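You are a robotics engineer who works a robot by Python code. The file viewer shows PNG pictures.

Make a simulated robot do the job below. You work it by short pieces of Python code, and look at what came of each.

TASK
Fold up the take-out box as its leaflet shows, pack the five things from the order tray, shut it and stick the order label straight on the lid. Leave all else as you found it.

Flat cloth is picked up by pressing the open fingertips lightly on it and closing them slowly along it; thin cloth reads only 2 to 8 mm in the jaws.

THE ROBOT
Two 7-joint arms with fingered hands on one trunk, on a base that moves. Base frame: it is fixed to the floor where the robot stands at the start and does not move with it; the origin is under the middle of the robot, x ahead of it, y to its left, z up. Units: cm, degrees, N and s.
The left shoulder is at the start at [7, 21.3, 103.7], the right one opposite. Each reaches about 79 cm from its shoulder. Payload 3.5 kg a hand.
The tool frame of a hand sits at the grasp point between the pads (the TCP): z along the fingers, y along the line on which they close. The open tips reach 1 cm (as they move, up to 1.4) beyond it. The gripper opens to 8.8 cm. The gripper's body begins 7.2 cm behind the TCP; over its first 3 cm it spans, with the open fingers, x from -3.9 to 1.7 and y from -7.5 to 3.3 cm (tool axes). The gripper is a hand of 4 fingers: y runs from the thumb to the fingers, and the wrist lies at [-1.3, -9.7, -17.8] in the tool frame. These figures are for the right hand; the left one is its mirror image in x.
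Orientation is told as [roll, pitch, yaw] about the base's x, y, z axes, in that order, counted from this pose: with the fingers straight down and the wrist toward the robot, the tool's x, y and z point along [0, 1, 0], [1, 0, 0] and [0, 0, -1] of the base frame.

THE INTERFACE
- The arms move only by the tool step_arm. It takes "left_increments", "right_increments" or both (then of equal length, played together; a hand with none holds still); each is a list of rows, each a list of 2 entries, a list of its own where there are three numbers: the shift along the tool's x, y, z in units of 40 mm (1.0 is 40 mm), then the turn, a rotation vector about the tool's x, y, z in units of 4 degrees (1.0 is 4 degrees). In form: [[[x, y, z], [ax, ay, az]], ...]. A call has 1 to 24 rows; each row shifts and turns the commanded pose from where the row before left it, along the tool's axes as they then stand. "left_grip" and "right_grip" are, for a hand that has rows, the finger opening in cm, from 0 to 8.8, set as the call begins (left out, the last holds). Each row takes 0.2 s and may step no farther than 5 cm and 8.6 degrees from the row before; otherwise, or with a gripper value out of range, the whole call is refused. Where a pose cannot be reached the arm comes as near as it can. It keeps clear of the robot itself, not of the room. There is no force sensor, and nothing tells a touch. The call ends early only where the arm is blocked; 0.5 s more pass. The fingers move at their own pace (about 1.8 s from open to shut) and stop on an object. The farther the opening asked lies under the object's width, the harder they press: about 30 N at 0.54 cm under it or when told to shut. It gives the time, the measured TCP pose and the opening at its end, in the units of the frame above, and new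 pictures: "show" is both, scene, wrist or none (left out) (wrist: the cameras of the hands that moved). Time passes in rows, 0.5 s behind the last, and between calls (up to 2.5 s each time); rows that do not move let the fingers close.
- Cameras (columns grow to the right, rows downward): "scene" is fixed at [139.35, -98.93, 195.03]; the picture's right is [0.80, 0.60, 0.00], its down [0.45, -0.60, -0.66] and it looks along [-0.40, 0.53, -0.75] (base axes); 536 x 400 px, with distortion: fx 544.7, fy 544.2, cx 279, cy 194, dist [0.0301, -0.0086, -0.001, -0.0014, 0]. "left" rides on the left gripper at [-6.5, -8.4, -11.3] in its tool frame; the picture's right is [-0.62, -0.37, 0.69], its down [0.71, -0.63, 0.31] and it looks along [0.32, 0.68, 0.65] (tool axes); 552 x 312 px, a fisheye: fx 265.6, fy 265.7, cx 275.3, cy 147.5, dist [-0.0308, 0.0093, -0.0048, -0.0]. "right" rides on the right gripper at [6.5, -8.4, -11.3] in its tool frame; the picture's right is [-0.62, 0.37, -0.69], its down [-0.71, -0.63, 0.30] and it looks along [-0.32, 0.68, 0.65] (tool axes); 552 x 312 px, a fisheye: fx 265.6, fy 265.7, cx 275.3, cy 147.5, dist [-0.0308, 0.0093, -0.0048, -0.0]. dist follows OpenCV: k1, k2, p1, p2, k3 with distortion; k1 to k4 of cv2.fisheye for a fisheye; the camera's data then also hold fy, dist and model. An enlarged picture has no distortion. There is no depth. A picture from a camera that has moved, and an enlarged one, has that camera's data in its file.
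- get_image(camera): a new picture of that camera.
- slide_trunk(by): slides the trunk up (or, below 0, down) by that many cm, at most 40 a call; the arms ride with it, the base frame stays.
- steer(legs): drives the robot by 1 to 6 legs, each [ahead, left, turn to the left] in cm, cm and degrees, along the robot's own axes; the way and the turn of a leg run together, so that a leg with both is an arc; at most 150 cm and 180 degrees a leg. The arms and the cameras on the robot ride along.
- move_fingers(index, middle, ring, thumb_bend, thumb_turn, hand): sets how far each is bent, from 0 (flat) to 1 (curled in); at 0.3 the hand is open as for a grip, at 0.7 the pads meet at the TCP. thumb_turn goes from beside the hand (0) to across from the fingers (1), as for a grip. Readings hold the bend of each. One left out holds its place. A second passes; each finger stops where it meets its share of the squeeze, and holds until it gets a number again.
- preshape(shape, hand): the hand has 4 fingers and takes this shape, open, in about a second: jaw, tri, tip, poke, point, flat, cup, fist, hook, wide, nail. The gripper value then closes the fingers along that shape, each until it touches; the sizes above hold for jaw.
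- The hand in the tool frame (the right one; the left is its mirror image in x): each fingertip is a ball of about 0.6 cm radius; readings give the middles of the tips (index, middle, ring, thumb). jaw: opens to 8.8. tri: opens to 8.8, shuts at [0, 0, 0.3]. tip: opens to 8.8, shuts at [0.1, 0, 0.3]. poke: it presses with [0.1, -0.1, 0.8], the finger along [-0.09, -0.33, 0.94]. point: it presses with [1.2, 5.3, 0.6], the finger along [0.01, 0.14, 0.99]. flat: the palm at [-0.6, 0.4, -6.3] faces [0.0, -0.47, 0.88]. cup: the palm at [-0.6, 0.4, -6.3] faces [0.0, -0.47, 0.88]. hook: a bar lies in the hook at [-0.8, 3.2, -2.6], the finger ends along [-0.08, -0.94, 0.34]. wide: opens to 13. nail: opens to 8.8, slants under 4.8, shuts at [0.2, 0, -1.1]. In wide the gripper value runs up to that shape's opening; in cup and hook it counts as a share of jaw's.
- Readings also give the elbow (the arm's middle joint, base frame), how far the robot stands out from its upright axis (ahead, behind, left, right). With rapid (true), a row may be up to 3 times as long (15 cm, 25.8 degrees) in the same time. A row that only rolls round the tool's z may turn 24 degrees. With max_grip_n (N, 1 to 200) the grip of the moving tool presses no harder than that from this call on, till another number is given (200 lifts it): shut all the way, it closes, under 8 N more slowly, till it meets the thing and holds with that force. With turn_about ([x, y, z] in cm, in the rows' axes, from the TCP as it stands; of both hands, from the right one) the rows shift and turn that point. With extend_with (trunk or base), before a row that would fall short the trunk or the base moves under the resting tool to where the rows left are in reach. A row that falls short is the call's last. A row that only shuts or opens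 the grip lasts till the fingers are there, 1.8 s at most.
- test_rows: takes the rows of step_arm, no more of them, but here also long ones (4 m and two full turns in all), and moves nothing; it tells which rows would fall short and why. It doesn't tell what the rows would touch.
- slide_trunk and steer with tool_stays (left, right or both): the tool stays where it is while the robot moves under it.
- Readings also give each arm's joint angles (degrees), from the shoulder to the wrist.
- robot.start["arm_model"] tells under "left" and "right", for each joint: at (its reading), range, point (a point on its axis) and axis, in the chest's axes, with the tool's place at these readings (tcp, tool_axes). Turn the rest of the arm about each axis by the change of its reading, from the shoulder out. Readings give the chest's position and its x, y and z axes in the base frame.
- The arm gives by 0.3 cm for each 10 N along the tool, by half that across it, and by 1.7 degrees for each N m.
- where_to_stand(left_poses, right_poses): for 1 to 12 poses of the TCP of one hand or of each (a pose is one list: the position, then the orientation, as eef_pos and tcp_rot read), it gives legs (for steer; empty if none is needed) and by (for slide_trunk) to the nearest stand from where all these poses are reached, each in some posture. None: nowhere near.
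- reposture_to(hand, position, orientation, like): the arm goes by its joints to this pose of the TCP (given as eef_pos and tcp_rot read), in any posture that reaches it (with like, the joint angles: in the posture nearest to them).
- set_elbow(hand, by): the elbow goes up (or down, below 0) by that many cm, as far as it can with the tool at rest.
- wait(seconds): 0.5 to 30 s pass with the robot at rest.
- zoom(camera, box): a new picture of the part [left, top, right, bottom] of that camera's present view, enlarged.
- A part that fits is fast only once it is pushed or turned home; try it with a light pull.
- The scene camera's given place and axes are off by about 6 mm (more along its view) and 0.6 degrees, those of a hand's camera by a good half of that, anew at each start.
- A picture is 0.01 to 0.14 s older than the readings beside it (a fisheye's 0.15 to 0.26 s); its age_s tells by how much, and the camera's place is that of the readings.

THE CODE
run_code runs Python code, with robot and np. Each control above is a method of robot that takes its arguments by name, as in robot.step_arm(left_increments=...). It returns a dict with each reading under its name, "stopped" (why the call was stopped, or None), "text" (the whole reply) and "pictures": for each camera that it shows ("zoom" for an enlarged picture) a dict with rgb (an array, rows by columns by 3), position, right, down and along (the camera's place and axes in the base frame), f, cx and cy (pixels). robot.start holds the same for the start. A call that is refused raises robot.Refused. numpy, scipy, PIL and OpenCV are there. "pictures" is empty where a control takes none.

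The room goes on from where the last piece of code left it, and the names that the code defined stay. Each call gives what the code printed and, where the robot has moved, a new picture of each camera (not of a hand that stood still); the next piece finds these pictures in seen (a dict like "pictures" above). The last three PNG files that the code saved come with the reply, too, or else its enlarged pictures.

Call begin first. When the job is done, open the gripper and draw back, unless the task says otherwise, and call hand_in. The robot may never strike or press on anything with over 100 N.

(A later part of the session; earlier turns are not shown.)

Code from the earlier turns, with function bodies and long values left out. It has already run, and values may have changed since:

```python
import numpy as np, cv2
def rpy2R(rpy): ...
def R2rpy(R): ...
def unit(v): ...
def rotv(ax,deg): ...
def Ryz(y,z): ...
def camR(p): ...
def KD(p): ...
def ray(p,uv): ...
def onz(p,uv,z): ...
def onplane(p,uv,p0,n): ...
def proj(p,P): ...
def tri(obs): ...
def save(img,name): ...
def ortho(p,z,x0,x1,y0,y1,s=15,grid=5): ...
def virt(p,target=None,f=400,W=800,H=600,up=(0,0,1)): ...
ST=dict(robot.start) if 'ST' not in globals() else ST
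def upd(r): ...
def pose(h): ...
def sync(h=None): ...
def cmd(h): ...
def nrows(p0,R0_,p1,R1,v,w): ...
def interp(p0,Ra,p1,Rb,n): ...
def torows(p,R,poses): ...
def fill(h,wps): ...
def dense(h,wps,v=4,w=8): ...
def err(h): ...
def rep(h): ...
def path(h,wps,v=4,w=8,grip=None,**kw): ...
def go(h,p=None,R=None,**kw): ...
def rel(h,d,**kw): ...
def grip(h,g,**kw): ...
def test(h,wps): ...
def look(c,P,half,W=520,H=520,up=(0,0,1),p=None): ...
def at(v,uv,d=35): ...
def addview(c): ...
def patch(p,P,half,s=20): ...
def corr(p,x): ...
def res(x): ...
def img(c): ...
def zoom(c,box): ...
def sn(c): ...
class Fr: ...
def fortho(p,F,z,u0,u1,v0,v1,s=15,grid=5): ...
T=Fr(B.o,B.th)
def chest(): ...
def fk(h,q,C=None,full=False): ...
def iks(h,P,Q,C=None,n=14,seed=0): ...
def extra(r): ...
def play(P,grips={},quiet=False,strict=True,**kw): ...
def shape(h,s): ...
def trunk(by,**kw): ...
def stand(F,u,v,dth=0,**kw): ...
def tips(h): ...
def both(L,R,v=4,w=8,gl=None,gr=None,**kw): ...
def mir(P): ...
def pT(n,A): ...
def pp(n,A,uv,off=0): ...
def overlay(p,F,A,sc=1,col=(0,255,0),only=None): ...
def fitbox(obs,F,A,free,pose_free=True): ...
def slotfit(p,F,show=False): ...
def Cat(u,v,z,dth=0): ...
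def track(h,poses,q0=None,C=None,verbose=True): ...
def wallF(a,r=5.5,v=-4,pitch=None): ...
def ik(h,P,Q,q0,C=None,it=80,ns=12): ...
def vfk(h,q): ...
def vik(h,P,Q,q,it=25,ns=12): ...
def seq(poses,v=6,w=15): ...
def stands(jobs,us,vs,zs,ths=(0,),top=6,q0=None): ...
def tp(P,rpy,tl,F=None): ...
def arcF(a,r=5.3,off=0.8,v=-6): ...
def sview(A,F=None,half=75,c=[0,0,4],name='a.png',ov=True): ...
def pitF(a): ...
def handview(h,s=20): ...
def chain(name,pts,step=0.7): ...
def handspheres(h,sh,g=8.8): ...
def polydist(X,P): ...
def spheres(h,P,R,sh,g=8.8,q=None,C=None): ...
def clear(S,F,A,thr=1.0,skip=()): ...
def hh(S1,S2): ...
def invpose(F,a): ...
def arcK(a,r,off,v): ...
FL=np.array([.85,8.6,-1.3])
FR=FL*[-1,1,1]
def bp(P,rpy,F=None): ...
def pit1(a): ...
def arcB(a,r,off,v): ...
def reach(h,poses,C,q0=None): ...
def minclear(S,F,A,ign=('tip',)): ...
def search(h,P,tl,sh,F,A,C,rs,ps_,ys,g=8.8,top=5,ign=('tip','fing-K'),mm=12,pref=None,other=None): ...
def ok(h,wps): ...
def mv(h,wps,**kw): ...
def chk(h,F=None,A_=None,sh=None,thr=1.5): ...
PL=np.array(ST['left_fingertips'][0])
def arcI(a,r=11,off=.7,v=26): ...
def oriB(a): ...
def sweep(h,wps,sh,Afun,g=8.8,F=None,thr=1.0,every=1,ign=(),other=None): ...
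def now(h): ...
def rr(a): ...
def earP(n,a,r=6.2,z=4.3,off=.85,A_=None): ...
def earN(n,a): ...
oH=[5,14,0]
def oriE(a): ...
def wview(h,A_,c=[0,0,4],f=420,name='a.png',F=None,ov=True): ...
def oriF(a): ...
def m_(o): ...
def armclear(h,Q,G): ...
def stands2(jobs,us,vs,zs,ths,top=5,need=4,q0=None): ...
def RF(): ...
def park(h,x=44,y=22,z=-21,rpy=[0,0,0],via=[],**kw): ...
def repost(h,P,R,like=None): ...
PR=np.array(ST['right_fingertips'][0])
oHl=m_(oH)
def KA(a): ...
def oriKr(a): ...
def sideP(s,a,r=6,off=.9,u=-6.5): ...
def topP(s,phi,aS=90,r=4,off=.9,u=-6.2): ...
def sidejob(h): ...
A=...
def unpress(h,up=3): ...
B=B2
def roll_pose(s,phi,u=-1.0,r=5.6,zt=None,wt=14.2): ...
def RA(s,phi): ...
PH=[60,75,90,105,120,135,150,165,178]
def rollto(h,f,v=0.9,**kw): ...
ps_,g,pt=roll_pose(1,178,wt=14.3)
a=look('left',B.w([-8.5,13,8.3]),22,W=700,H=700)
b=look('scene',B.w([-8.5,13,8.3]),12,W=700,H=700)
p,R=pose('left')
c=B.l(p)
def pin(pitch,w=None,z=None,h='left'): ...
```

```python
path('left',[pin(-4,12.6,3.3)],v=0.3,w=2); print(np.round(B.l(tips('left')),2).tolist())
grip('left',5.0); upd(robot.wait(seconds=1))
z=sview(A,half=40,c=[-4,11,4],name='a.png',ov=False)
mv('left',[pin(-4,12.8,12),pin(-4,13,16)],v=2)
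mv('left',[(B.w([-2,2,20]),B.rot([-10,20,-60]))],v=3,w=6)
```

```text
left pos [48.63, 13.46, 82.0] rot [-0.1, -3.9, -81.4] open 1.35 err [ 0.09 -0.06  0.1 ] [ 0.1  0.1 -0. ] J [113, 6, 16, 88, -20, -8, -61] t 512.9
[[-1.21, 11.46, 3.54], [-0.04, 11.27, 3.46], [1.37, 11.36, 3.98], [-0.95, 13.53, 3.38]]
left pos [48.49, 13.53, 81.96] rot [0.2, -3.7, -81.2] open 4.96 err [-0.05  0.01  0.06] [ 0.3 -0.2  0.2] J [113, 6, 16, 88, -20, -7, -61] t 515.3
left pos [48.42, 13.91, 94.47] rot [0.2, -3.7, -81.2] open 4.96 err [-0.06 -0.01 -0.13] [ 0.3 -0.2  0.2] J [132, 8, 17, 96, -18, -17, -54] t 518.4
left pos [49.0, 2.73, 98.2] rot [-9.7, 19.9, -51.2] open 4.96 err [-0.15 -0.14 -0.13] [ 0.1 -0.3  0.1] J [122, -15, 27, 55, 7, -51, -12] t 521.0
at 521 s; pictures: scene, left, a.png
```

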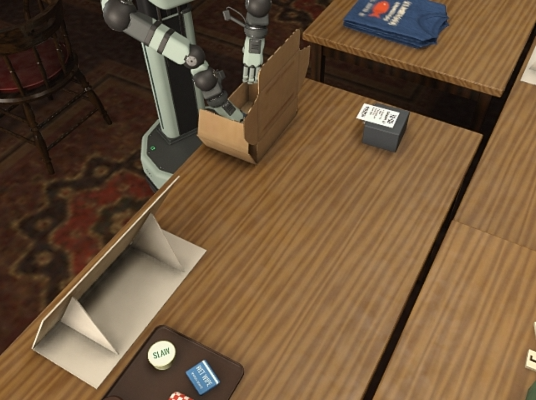

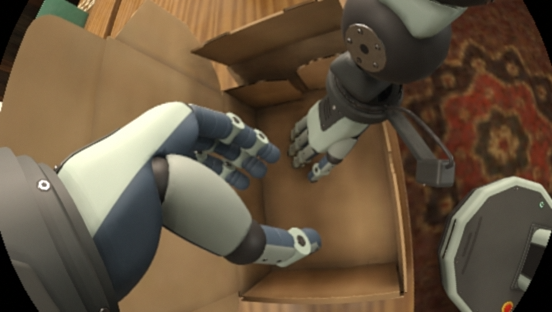

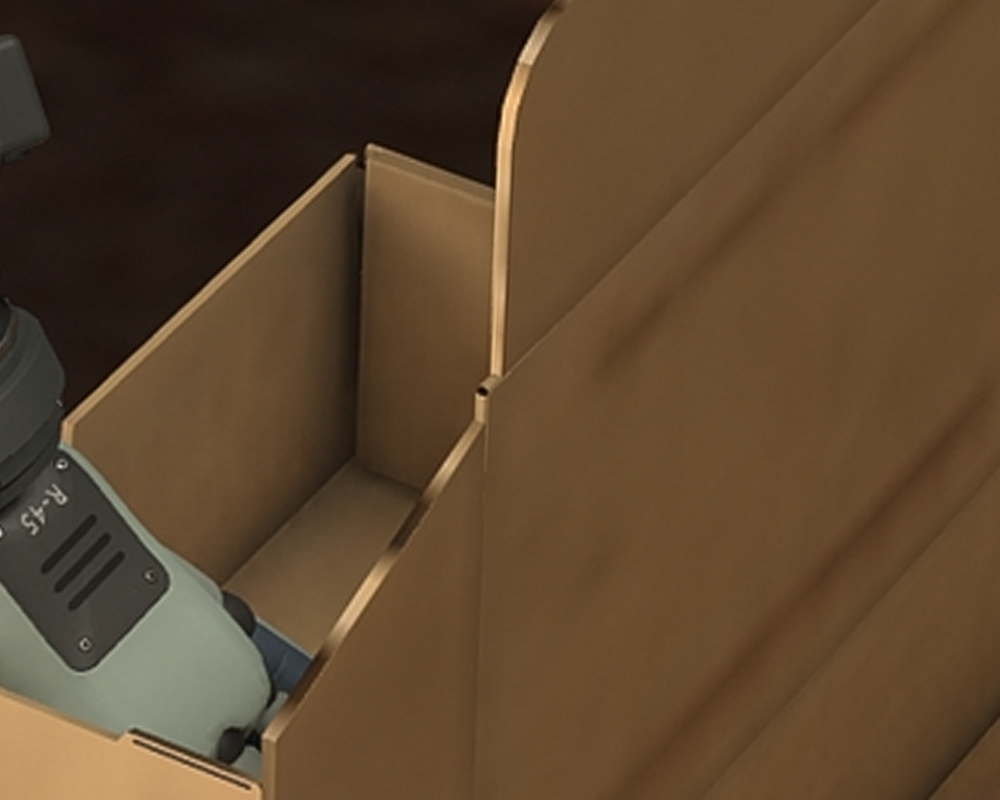

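```python
a=look('left',B.w([-4.7,12,0.3]),30,W=600,H=600,up=B.R@[0,1,0]); b=look('left',B.w([4.7,12,0.3]),30,W=600,H=600,up=B.R@[0,1,0]); save(np.hstack([a['rgb'],b['rgb']]),'a.png')
```

```text
at 521 s; pictures: a.png
```

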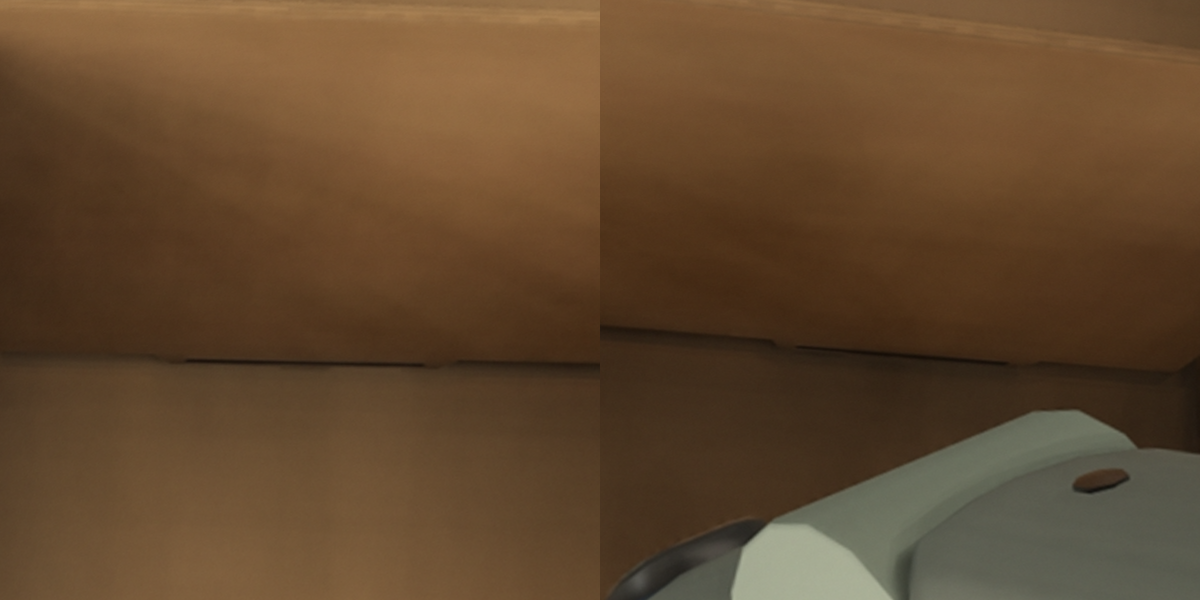

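```python
A.update(Sl=90,Gl=90,Il=90)
mv('left',[(B.w([-6,22,20]),B.rot([0,0,-50]))],v=3,w=6)
unpress('right'); mv('right',[tp([2,-4,14],oH,FR),tp([-3,-4,20],[0,10,0],FR)],v=3)
z=sview(A,half=100,c=[2,0,8],name='a.png')
ps0,g0,_=roll_pose(-1,60); st=(ps0[0]+B.R@[0,-9.5,1.5],ps0[1])
hL=[tp([3,5,-0.7],oHl,FL)]
stands2({'right':[st]+[roll_pose(-1,f)[0] for f in PH],'left':hL},range(-74,-53,4),range(-25,11,5),(109,115,121,127),(15,25,35,45),top=6)
print(clear(spheres('right',*st,'jaw',g0),B,A,6))
```

```text
left pos [41.93, 22.18, 98.09] rot [0.1, 0.1, -41.2] open 4.96 err [-0.26  0.14 -0.24] [0.1 0.  0.2] J [156, 10, 20, 129, 8, 6, -18] t 523.1
right pos [40.19, -3.45, 98.63] rot [-0.2, 9.8, 8.6] open 0.0 err [-0.14  0.23  0.09] [-0.2 -0.2 -0. ] J [128, 38, 60, 108, 56, -7, -44] t 527.5
[-66.0, -5.0, 109.0, 15.0] margin 43 clr 3.3 | r 43 [100, 60, 37, 95, -41, -42, -91]->[115, 28, 36, 97, 7, -20, -87] | l 43 [111, 20, 46, 100, 37, 5, -25]->[111, 20, 46, 100, 37, 5, -25]
[-66.0, -10.0, 109.0, 15.0] margin 43 clr 3.2 | r 43 [98, 53, 39, 95, -41, -35, -91]->[111, 22, 42, 91, 10, -19, -84] | l 45 [113, 25, 41, 99, 33, 2, -31]->[113, 25, 41, 99, 33, 2, -31]
[-70.0, -10.0, 109.0, 15.0] margin 41 clr 3.3 | r 41 [92, 50, 46, 83, -42, -40, -85]->[109, 18, 38, 80, 5, -27, -83] | l 43 [110, 20, 42, 87, 33, -5, -33]->[110, 20, 42, 87, 33, -5, -33]
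[-66.0, -10.0, 115.0, 15.0] margin 40 clr 3.3 | r 40 [85, 50, 45, 87, -44, -37, -94]->[103, 19, 39, 86, 5, -16, -86] | l 47 [104, 24, 40, 93, 28, 6, -34]->[104, 24, 40, 93, 28, 6, -34]
[-66.0, -5.0, 115.0, 15.0] margin 40 clr 3.3 | r 40 [84, 57, 45, 86, -44, -44, -94]->[106, 25, 33, 92, 1, -17, -89] | l 42 [102, 19, 45, 94, 33, 9, -29]->[102, 19, 45, 94, 33, 9, -29]
[-62.0, -5.0, 115.0, 15.0] margin 39 clr 3.3 | r 41 [90, 60, 37, 97, -43, -40, -101]->[108, 28, 35, 102, 4, -9, -91] | l 39 [103, 22, 44, 105, 34, 16, -26]->[103, 22, 44, 105, 34, 16, -26]
{'ttip-Sr': 5.7, 'tip-Sr': 6.0, 'ttip-Gr': 5.7, 'tip-Gr': 5.3, 'ttip-Ir': 5.7, 'fing-Ir': 3.3, 'tip-Ir': 2.1, 'wrist-leaf': 2.5}
at 528 s; pictures: scene, right, left, a.png
```

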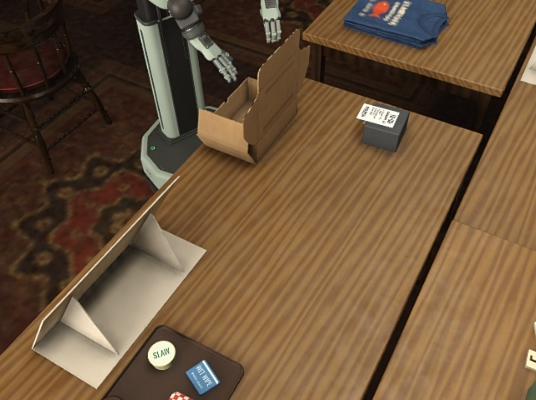

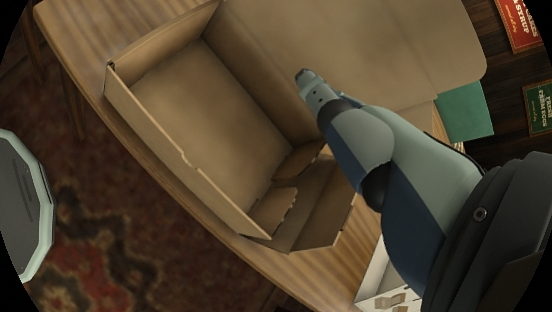

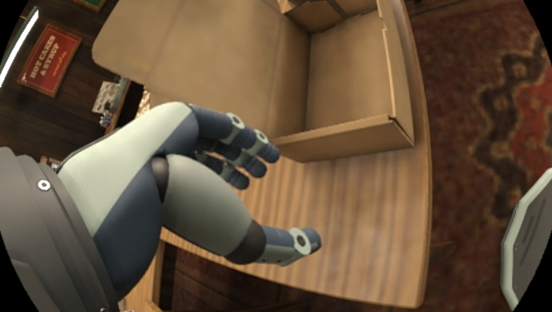

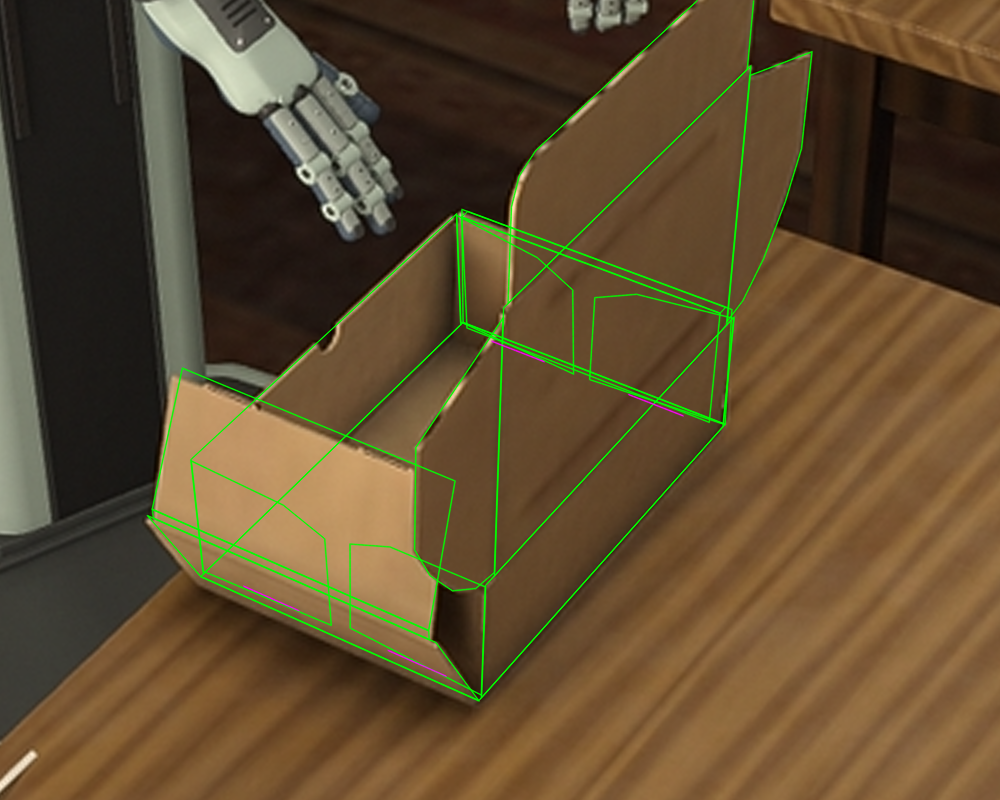

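```python
import inspect
z=sview(A,name='a.png')
s=img('scene'); save(s['rgb'],'b.png')
print(ST['robot x, y, heading'], ST['chest position'], B.l(pose('left')[0]), B.l(pose('right')[0]))
print(FL,FR,PL,PR,oH,oHl)
```

```text
[-4.42, 25.01, -16.3] [-3.96, 25.07, 113.54] [-6.13 22.08 19.71] [-11.8  -2.9  20.3]
[ 0.85  8.6  -1.3 ] [-0.85  8.6  -1.3 ] [-1.11  5.18 -0.02] [1.26 5.26 0.  ] [5, 14, 0] [-5, 14, 0]
at 528 s; pictures: a.png, b.png
```

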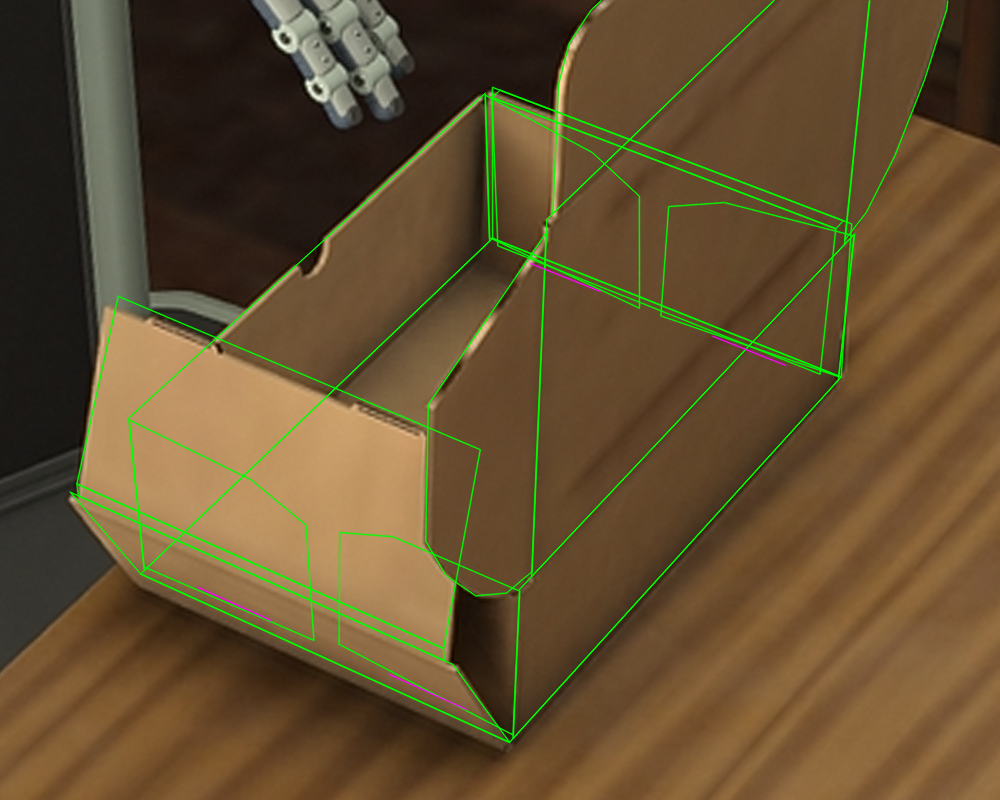

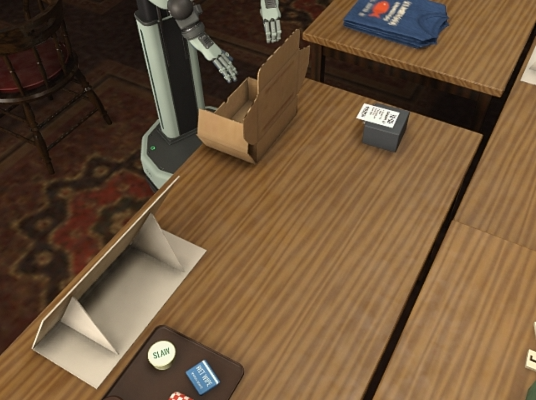

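```python
stand(T,-78,44.3,dth=15)
stand(T,-78,-7,dth=15)
print(B.l(pose('left')[0]),B.l(pose('right')[0]),[B.l(t) for t in tips('right')])
print(ST['left_joint angles'],ST['right_joint angles'])
print(chk('right',thr=6),chk('left',thr=6))
```

```text
[] None [-16.33, 23.53, 24.2] [-77.59  44.67]
[] None [-9.5, -27.65, 23.5] [-78.64  -6.95]
[-22.82   1.54  19.76] [-11.41 -21.34  20.24] [array([ -5.73, -15.23,  20.84]), array([ -3.86, -16.19,  20.44]), array([ -3.2 , -18.12,  20.83]), array([ -9.47, -15.33,  23.47])]
[155.8, 10.4, 20.6, 129.3, 8.2, 5.9, -17.4] [127.8, 37.9, 59.9, 107.7, 55.6, -6.9, -43.8]
{'fing-Ir': 5.5, 'tip-Ir': 4.2} {}
at 534 s; pictures: scene, right, left
```

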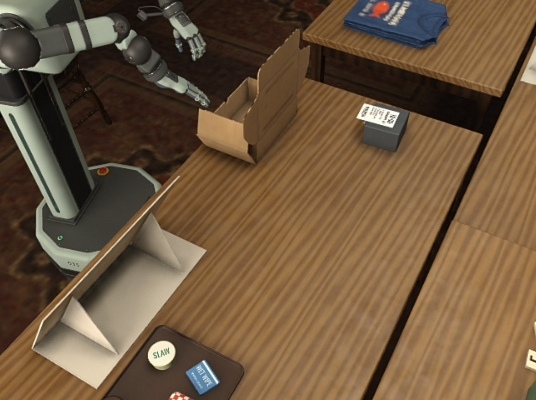

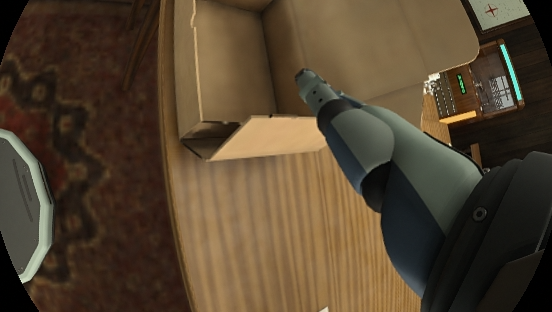

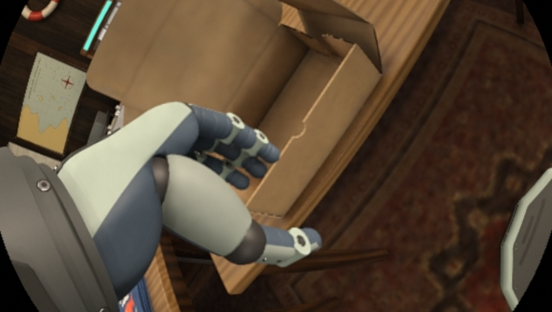

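```python
wview('left',A,c=[0,-3,4],f=520,name='a.png'); wview('right',A,c=[0,-8,4],f=420,name='b.png')
print(B.l(st[0]), R2rpy(B.R.T@st[1]) if hasattr(B,'R') else None)
jobs={'right':[st]+[roll_pose(-1,f,wt=14.3)[0] for f in PH]+[pin(-20,12.5,3.5,'right')],'left':[tp([3,5,-0.8],oHl,FL),tp([3,5,14],oHl,FL)]}
stands2(jobs,[-70,-66,-62],[-12,-8,-4,0],[109,113,117],[5,15,25])
```

```text
[ -1.   -21.08  10.93] [  0.   -49.12  90.  ]
[-66.0, -8.0, 113.0, 15.0] margin 40 clr 3.3 | r 41 [89, 54, 42, 90, -43, -39, -93]->[99, 34, 40, 91, -13, -19, -94] | l 40 [106, 22, 43, 96, 32, 6, -31]->[126, 26, 48, 102, 44, -8, -26]
[-70.0, -8.0, 109.0, 15.0] margin 40 clr 3.3 | r 41 [92, 52, 46, 83, -43, -43, -85]->[102, 32, 41, 84, -12, -26, -89] | l 40 [109, 19, 44, 87, 34, -3, -31]->[128, 20, 48, 90, 44, -19, -29]
[-70.0, -8.0, 113.0, 15.0] margin 40 clr 3.3 | r 40 [84, 50, 50, 77, -44, -44, -87]->[97, 30, 39, 79, -16, -26, -90] | l 41 [103, 18, 44, 84, 32, 0, -33]->[123, 20, 48, 91, 42, -13, -29]
[-66.0, -12.0, 113.0, 15.0] margin 40 clr 3.1 | r 40 [89, 49, 43, 90, -43, -33, -93]->[96, 29, 44, 88, -10, -17, -93] | l 42 [107, 26, 38, 94, 28, 3, -35]->[127, 30, 44, 101, 42, -11, -32]
[-66.0, -8.0, 117.0, 15.0] margin 39 clr 3.3 | r 39 [80, 52, 47, 84, -45, -41, -95]->[93, 31, 38, 86, -17, -19, -95] | l 42 [100, 21, 42, 91, 29, 8, -33]->[120, 26, 48, 102, 42, -3, -28]
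at 534 s; pictures: a.png, b.png
```

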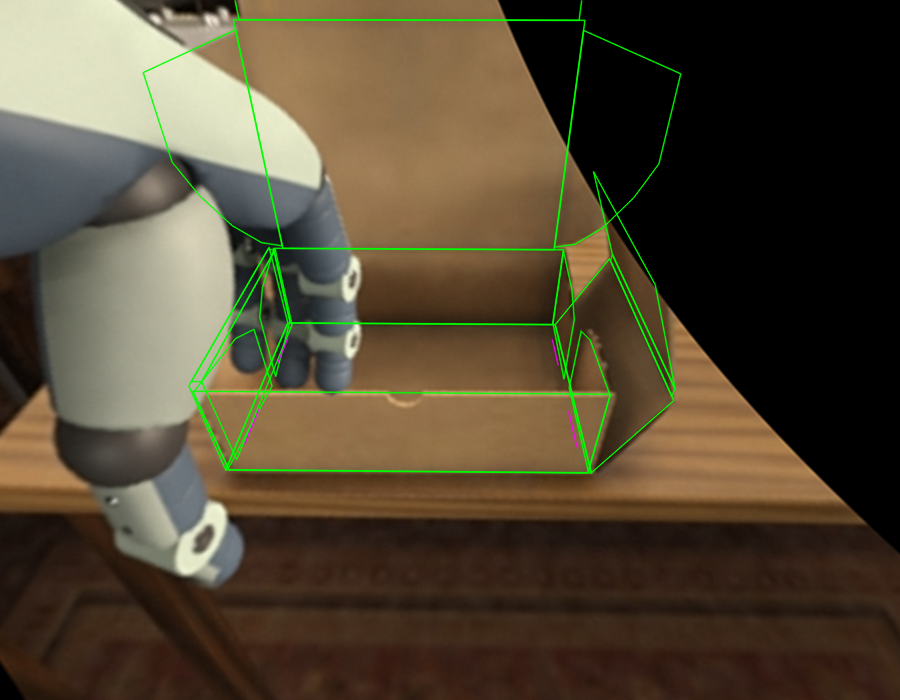

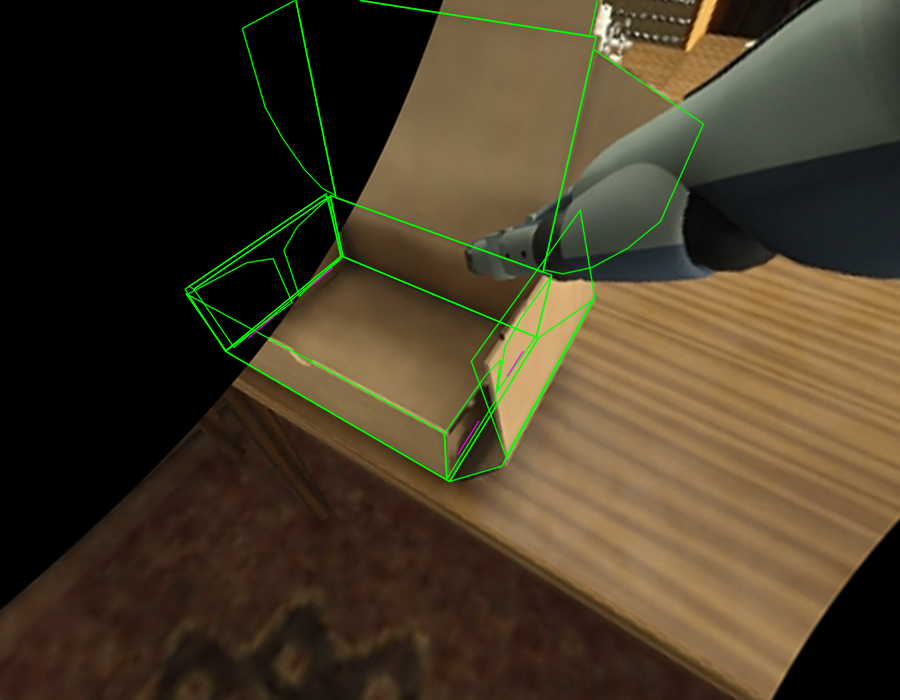

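```python
stand(T,-66.5,-8,dth=15,tool_stays='both')
shape('right','jaw'); grip('right',7.4,max_grip_n=25)
print(ST['right_joint angles'],ST['left_joint angles'])
W=[bp([-8,-21,22],[0,-20,45]),bp([-3,-21,20],[0,-40,85]),(st[0]+[0,0,4],st[1]),st]
sweep('right',W,'jaw',A,g=7.4,thr=4)
print(ok('right',W))
```

```text
['cut short: leg 1'] None [-2.73, -27.35, 23.6] [-71.9   -7.69]
right pos [43.41, -21.51, 98.51] rot [-0.1, 9.7, 48.3] open 7.35 err [-0.02 -0.02  0.02] [ 0.1 -0.1  0.1] J [131, 39, 62, 122, 58, -3, -32] t 538.2
[131.3, 39.1, 61.7, 121.9, 57.6, -3.3, -32.0] [163.2, 14.2, 18.4, 142.2, 8.5, 10.9, -17.9]
0 [124, 61, 62, 133, 35, 23, -56] 0.0 {}
1 [100, 62, 61, 98, -6, -35, -97] 0.0 {}
2 [83, 54, 64, 78, -28, -49, -92] 0.0 {'tip-Ir': 3.7, 'wrist-leaf': 3.4, 'fore-leaf': 3.4}
3 [77, 50, 64, 72, -34, -50, -91] 0.0 {'tip-Ir': 2.1, 'wrist-leaf': 2.5, 'fore-leaf': 2.0, 'fing-Ir': 3.3}
True
at 538 s; pictures: scene, right
```

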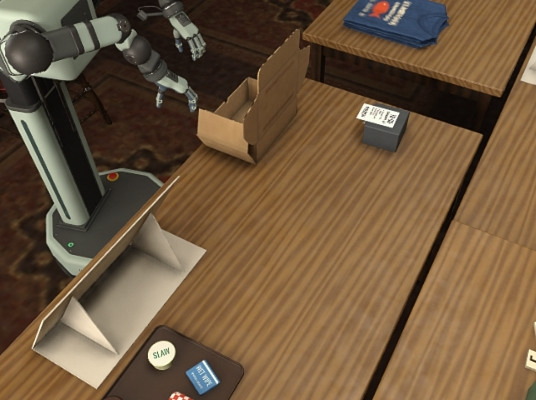

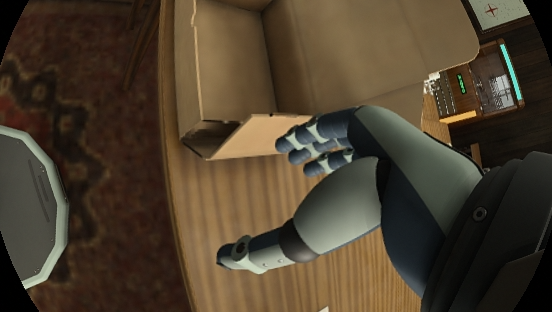

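```python
shape('left','flat')
W=[tp([-4,5,20],oHl,FL),tp([2,5,14],oHl,FL)]
sweep('left',W,'flat',A,thr=3)
mv('left',W,v=3,w=6)
stand(T,-66.5,-8,dth=15,tool_stays='both')
W=[bp([-8,-21,22],[0,-20,45]),bp([-3,-21,20],[0,-40,85]),(st[0]+[0,0,4],st[1]),st]
sweep('right',W,'jaw',A,g=7.4,thr=4)
print(ok('right',W))
sweep('left',[tp([3,5,-0.8],oHl,FL)],'flat',A,thr=2)
```

```text
0 [140, 22, 40, 106, 37, -18, -20] 0.0 {}
1 [124, 17, 43, 89, 37, -15, -27] 0.0 {}
left pos [44.2, 4.16, 93.45] rot [-5.1, 13.8, 8.5] open 0.0 err [-0.05 -0.03  0.22] [-0.1 -0.2 -0.1] J [134, 4, 18, 93, 9, -20, -10] t 541.2
[] None [2.19, -27.08, 23.6] [-67.    -8.17]
0 [66, 53, 140, 142, 82, 27, -47] 0.8 {}
1 [75, 71, 96, 112, 13, -27, -105] 0.0 {}
2 [72, 64, 82, 96, -8, -42, -107] 0.0 {'tip-Ir': 3.7, 'wrist-leaf': 3.4, 'fore-leaf': 3.3}
3 [73, 60, 73, 91, -18, -44, -106] 0.0 {'tip-Ir': 2.1, 'wrist-leaf': 2.5, 'fore-leaf': 1.8, 'fing-Ir': 3.3}
True
0 [108, 19, 36, 95, 26, 4, -28] 0.0 {'tip-base': -0.7, 'tip-table': -0.3, 'fing-base': -0.2, 'palm-F': 1.0, 'thumb-F': 2.0, 'fing-table': 0.3}
at 543 s; pictures: scene, left
```

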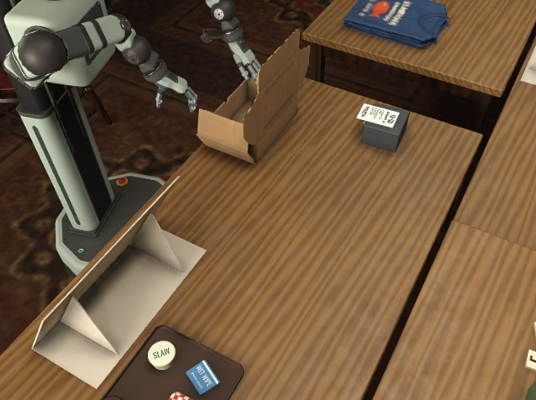

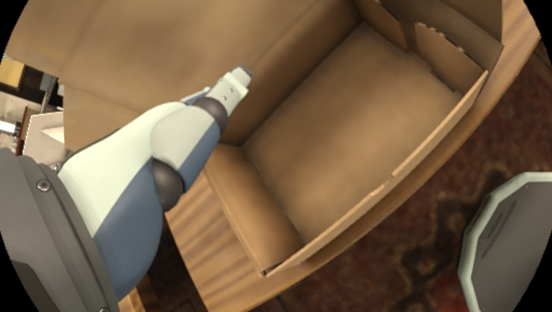

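```python
wview('left',A,c=[0,0,1],f=520,name='a.png')
print(ST['right_joint angles'],B.l(pose('right')[0]),R2rpy(B.R.T@pose('right')[1]))
W=[bp([-5,-21.5,20],[0,-5,50]),bp([-2,-21,19],[0,-40,85]),(st[0]+[0,0,4],st[1]),st]
sweep('right',W,'jaw',A,g=7.4,thr=4)
print(ok('right',W))
```

```text
[134.9, 38.2, 64.0, 133.8, 58.8, -1.5, -19.7] [-11.5  -21.32  20.28] [-0.1   9.7  39.66]
0 [129, 52, 59, 129, 44, 8, -50] 0.0 {}
1 [101, 68, 60, 109, -4, -29, -100] 0.0 {}
2 [87, 61, 59, 95, -25, -41, -99] 0.0 {'tip-Ir': 3.7, 'wrist-leaf': 3.4, 'fore-leaf': 3.2}
3 [82, 57, 56, 90, -31, -42, -99] 0.0 {'tip-Ir': 2.1, 'wrist-leaf': 2.5, 'fore-leaf': 1.7, 'fing-Ir': 3.3}
True
at 543 s; pictures: scene, a.png
```

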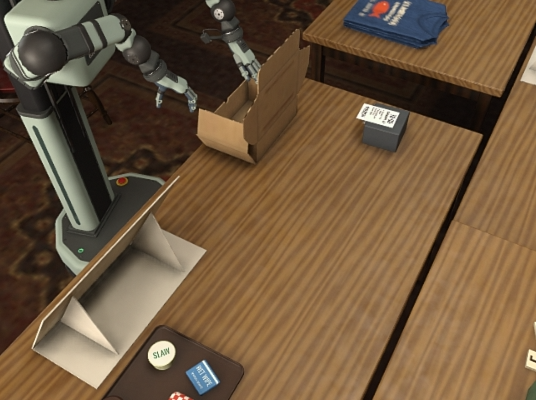

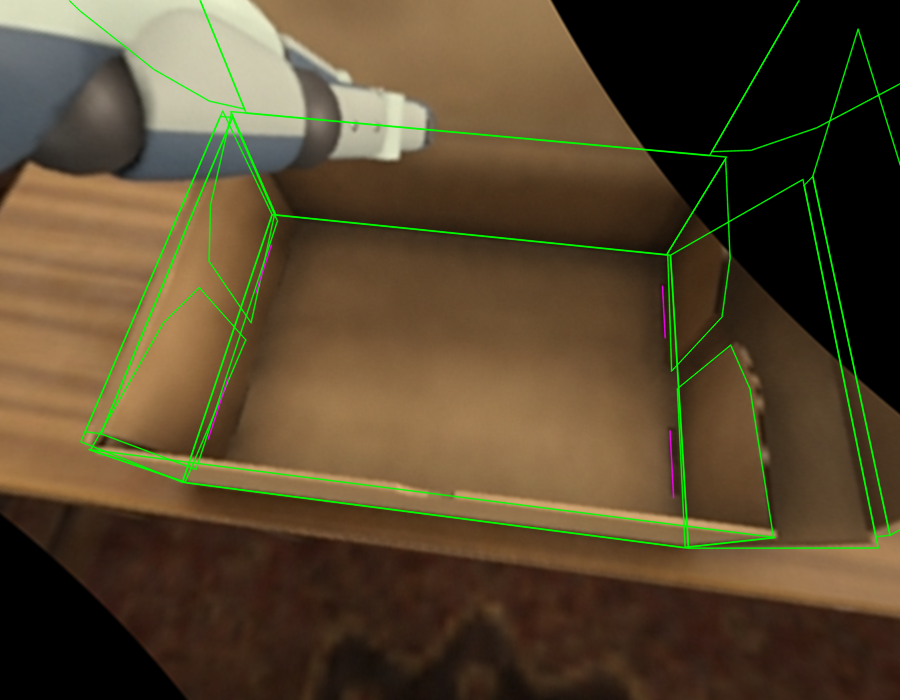

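```python
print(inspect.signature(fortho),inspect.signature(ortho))
z1=look('left',B.w([0,12,1]),70,W=900,H=900); save(z1['rgb'],'a.png')
z2=look('left',B.w([0,-12.7,1]),60,W=900,H=900); save(z2['rgb'],'b.png')
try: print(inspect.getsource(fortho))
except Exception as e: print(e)
```

```text
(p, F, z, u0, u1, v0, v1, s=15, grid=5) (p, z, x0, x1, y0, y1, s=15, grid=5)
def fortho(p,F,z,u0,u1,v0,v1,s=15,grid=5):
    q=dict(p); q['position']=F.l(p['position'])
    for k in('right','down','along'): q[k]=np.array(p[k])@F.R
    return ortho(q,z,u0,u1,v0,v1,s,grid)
at 543 s; pictures: a.png, b.png
```

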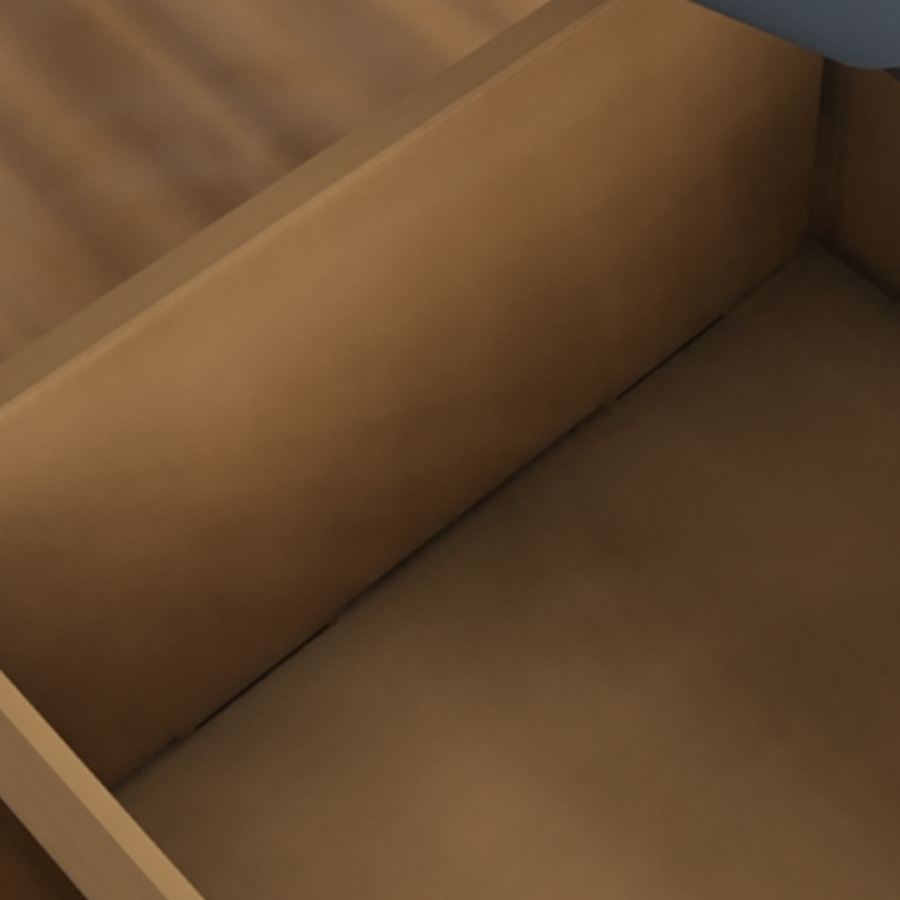

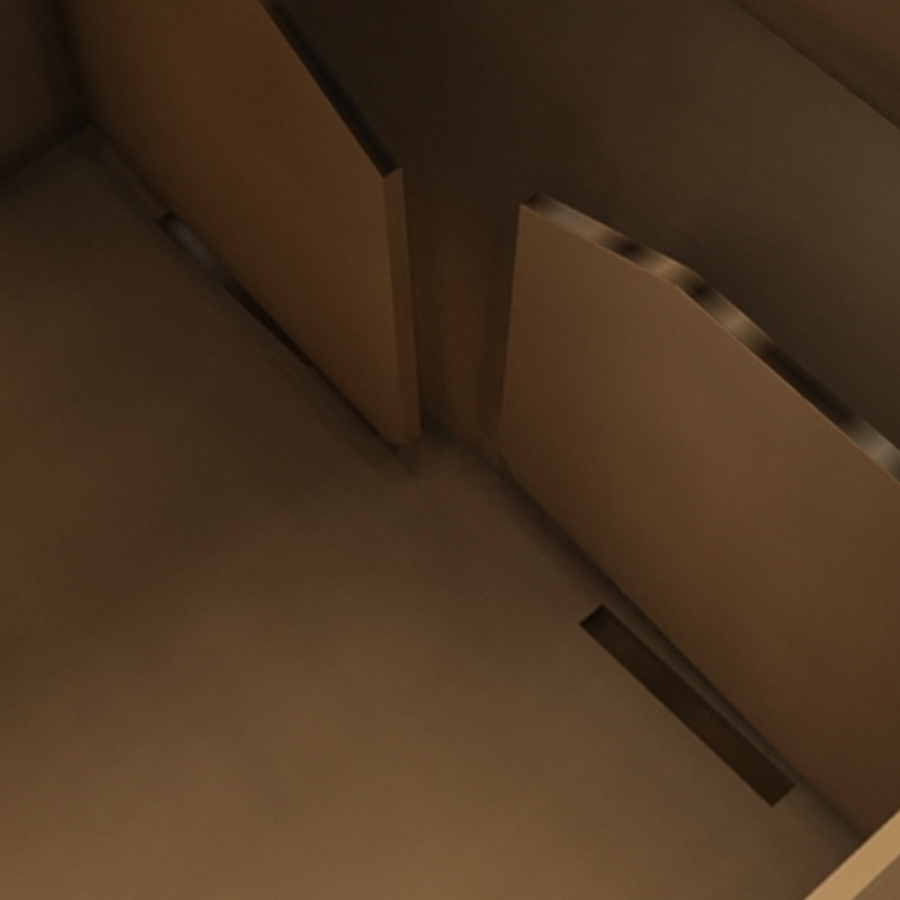

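```python
zz=B.w([0,0,0])[2]
for z,pts in ((z1,[(195,730),(330,624),(617,398),(724,316),(113,790),(808,240)]),(z2,[(580,623),(602,604),(796,785),(772,806),(158,222),(172,211),(400,447),(500,470),(88,127)])):
    for p_ in pts: print(p_,B.l(onz(z,p_,zz)).round(2))
print(B.l(z1['position']))
```

```text
(195, 730) [-6.12 11.27  0.  ]
(330, 624) [-3.3  11.29  0.  ]
(617, 398) [ 3.37 11.33  0.  ]
(724, 316) [ 6.11 11.31  0.  ]
(113, 790) [-7.69 11.32  0.  ]
(808, 240) [ 8.58 11.49  0.  ]
(580, 623) [ -2.82 -12.57   0.  ]
(602, 604) [ -2.81 -13.     0.  ]
(796, 785) [ -6.47 -13.03   0.  ]
(772, 806) [ -6.47 -12.58   0.  ]
(158, 222) [  6.51 -12.53   0.  ]
(172, 211) [  6.53 -12.82   0.  ]
(400, 447) [  0.98 -12.61   0.  ]
(500, 470) [ -0.28 -13.42   0.  ]
(88, 127) [  8.72 -12.87   0.  ]
[-12.37  -1.55  28.17]
at 543 s; pictures: none, as the robot has not moved
```

```python
for p_ in [(0,415),(300,212),(610,0),(0,358),(300,165),(570,0)]: print(p_,B.l(onz(z1,p_,zz+8.4)).round(2))
z3=look('right',B.w([0,12,1]),45,W=900,H=900); save(z3['rgb'],'a.png'); print(B.l(z3['position']))
z4=look('left',B.w([-8,12,6]),50,W=900,H=900); save(z4['rgb'],'b.png')
z5=look('left',B.w([4.7,11.5,0]),25,W=900,H=900); im=np.clip(z5['rgb'].astype(float)*2.2,0,255).astype(np.uint8); save(im,'c.png')
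```

```text
(0, 415) [-7.1  12.43  8.4 ]
(300, 212) [-2.27 12.46  8.4 ]
(610, 0) [ 3.59 12.52  8.4 ]
(0, 358) [-6.6  13.15  8.4 ]
(300, 165) [-1.74 13.09  8.4 ]
(570, 0) [ 3.17 12.91  8.4 ]
[-20.62 -20.28  32.96]
at 543 s; pictures: a.png, b.png, c.png
```

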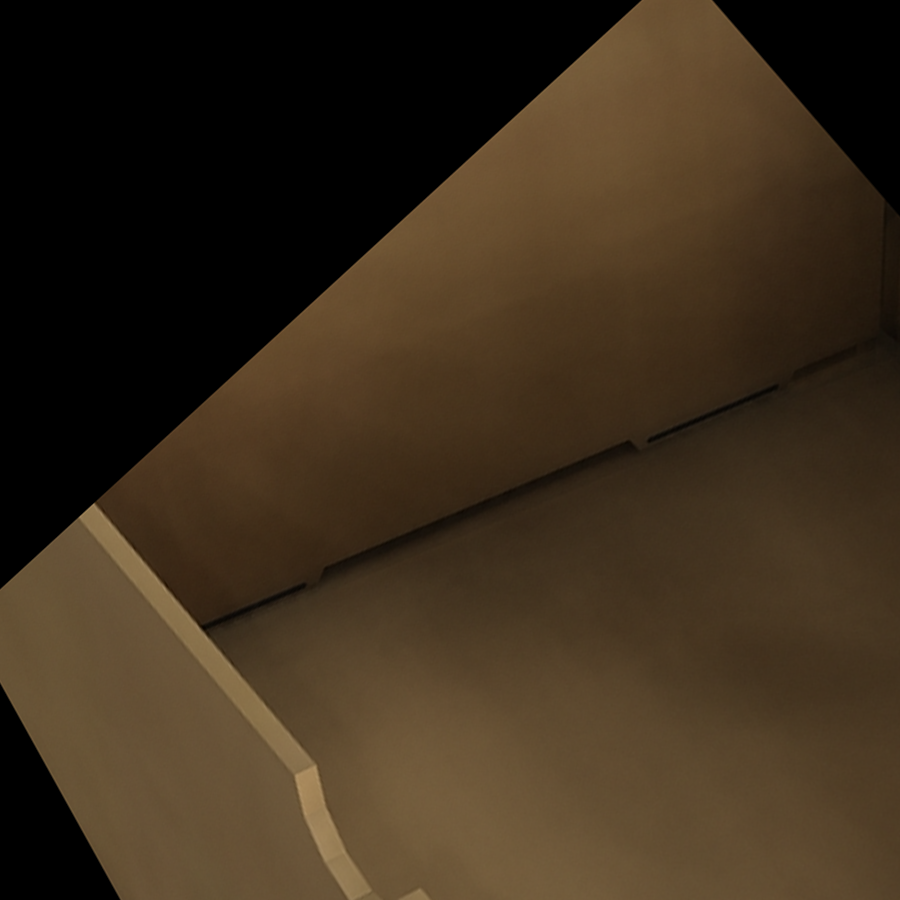

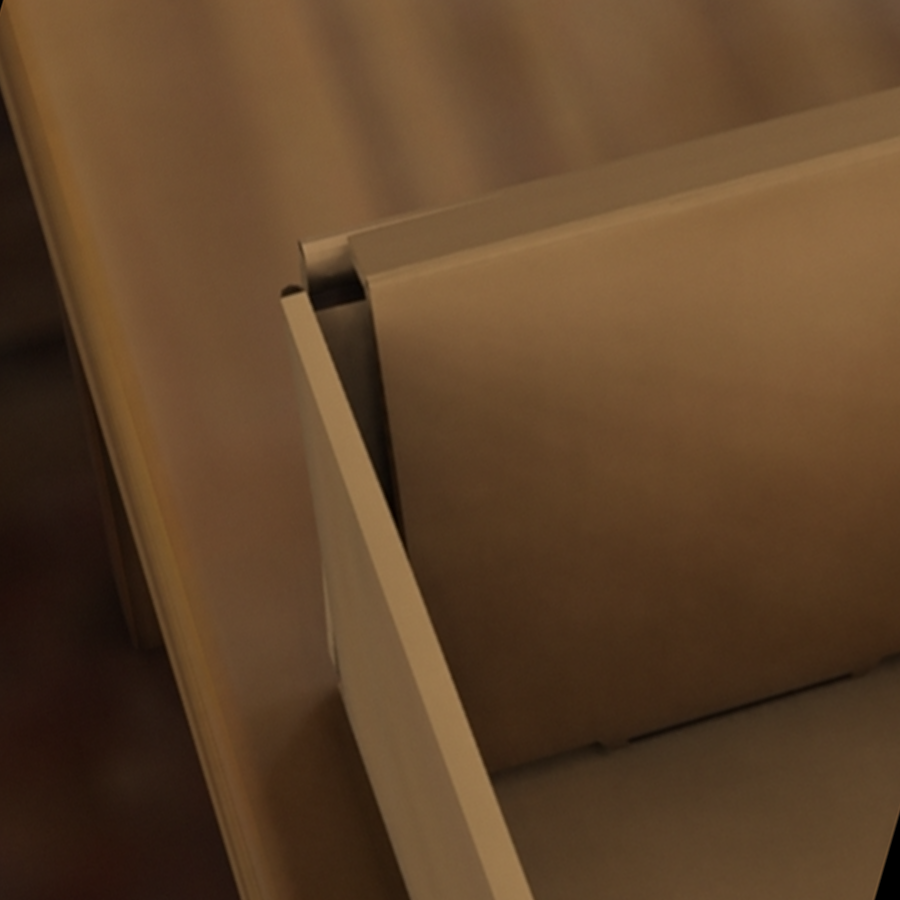

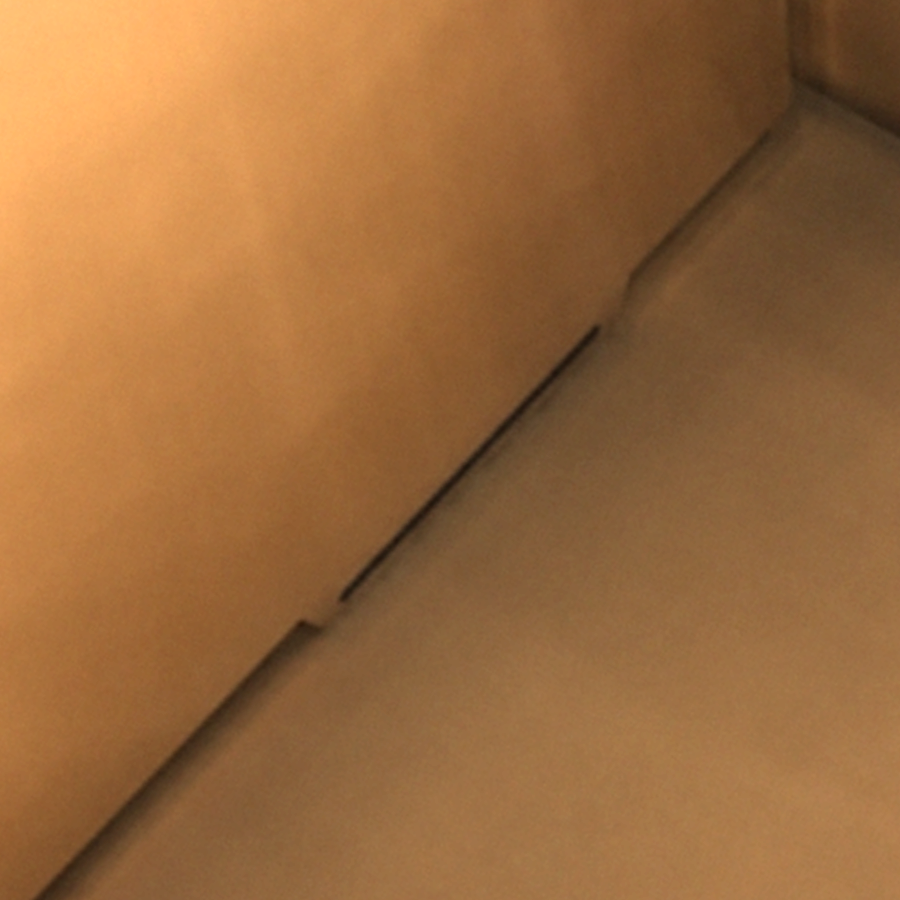

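```python
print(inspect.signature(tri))
for a,b in (((617,398),(648,441)),((724,316),(778,386)),((330,624),(306,584))):
    r=tri([(z1,a),(z3,b)]); print(r, B.l(r[0]) if isinstance(r,tuple) else B.l(r))
for p_ in [(648,441),(778,386),(306,584),(630,441),(322,568)]: print(B.l(onz(z3,p_,zz)).round(2))
```

```text
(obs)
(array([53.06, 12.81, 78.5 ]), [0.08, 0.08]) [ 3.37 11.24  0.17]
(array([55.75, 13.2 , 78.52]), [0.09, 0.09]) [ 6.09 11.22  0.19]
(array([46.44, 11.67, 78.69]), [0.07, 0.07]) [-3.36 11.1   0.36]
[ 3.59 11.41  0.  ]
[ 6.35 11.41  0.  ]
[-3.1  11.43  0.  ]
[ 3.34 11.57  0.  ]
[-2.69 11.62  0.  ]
at 543 s; pictures: none, as the robot has not moved
```

```python
mv('right',W[:2],v=3,w=6)
mv('left',[tp([3,5,2],oHl,FL)],v=3); mv('left',[tp([3,5,-0.8],oHl,FL)],v=0.7)
print(chk('right',thr=4), hh(now('left'),now('right')))
sview(A,half=110,c=[0,-15,8],name='a.png')
```

```text
right pos [52.78, -19.77, 97.23] rot [-0.2, -39.7, 93.8] open 7.3 err [ 0.18  0.1  -0.1 ] [-0.3 -0.2  0. ] J [104, 66, 56, 109, -6, -28, -100] t 546.7
left pos [45.25, 4.26, 81.39] rot [-5.1, 14.0, 8.5] open 0.0 err [ 0.01 -0.08  0.16] [-0.1 -0.  -0.1] J [121, 4, 15, 99, 6, -1, -13] t 548.3
left pos [45.18, 4.26, 78.68] rot [-4.9, 12.4, 8.8] open 0.0 err [-0.06 -0.08  0.25] [ 0.3 -1.6  0.1] J [116, 4, 15, 98, 5, 4, -14] t 549.6
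{} (17.1, 'cam', 'tip')
at 550 s; pictures: scene, right, left, a.png
```

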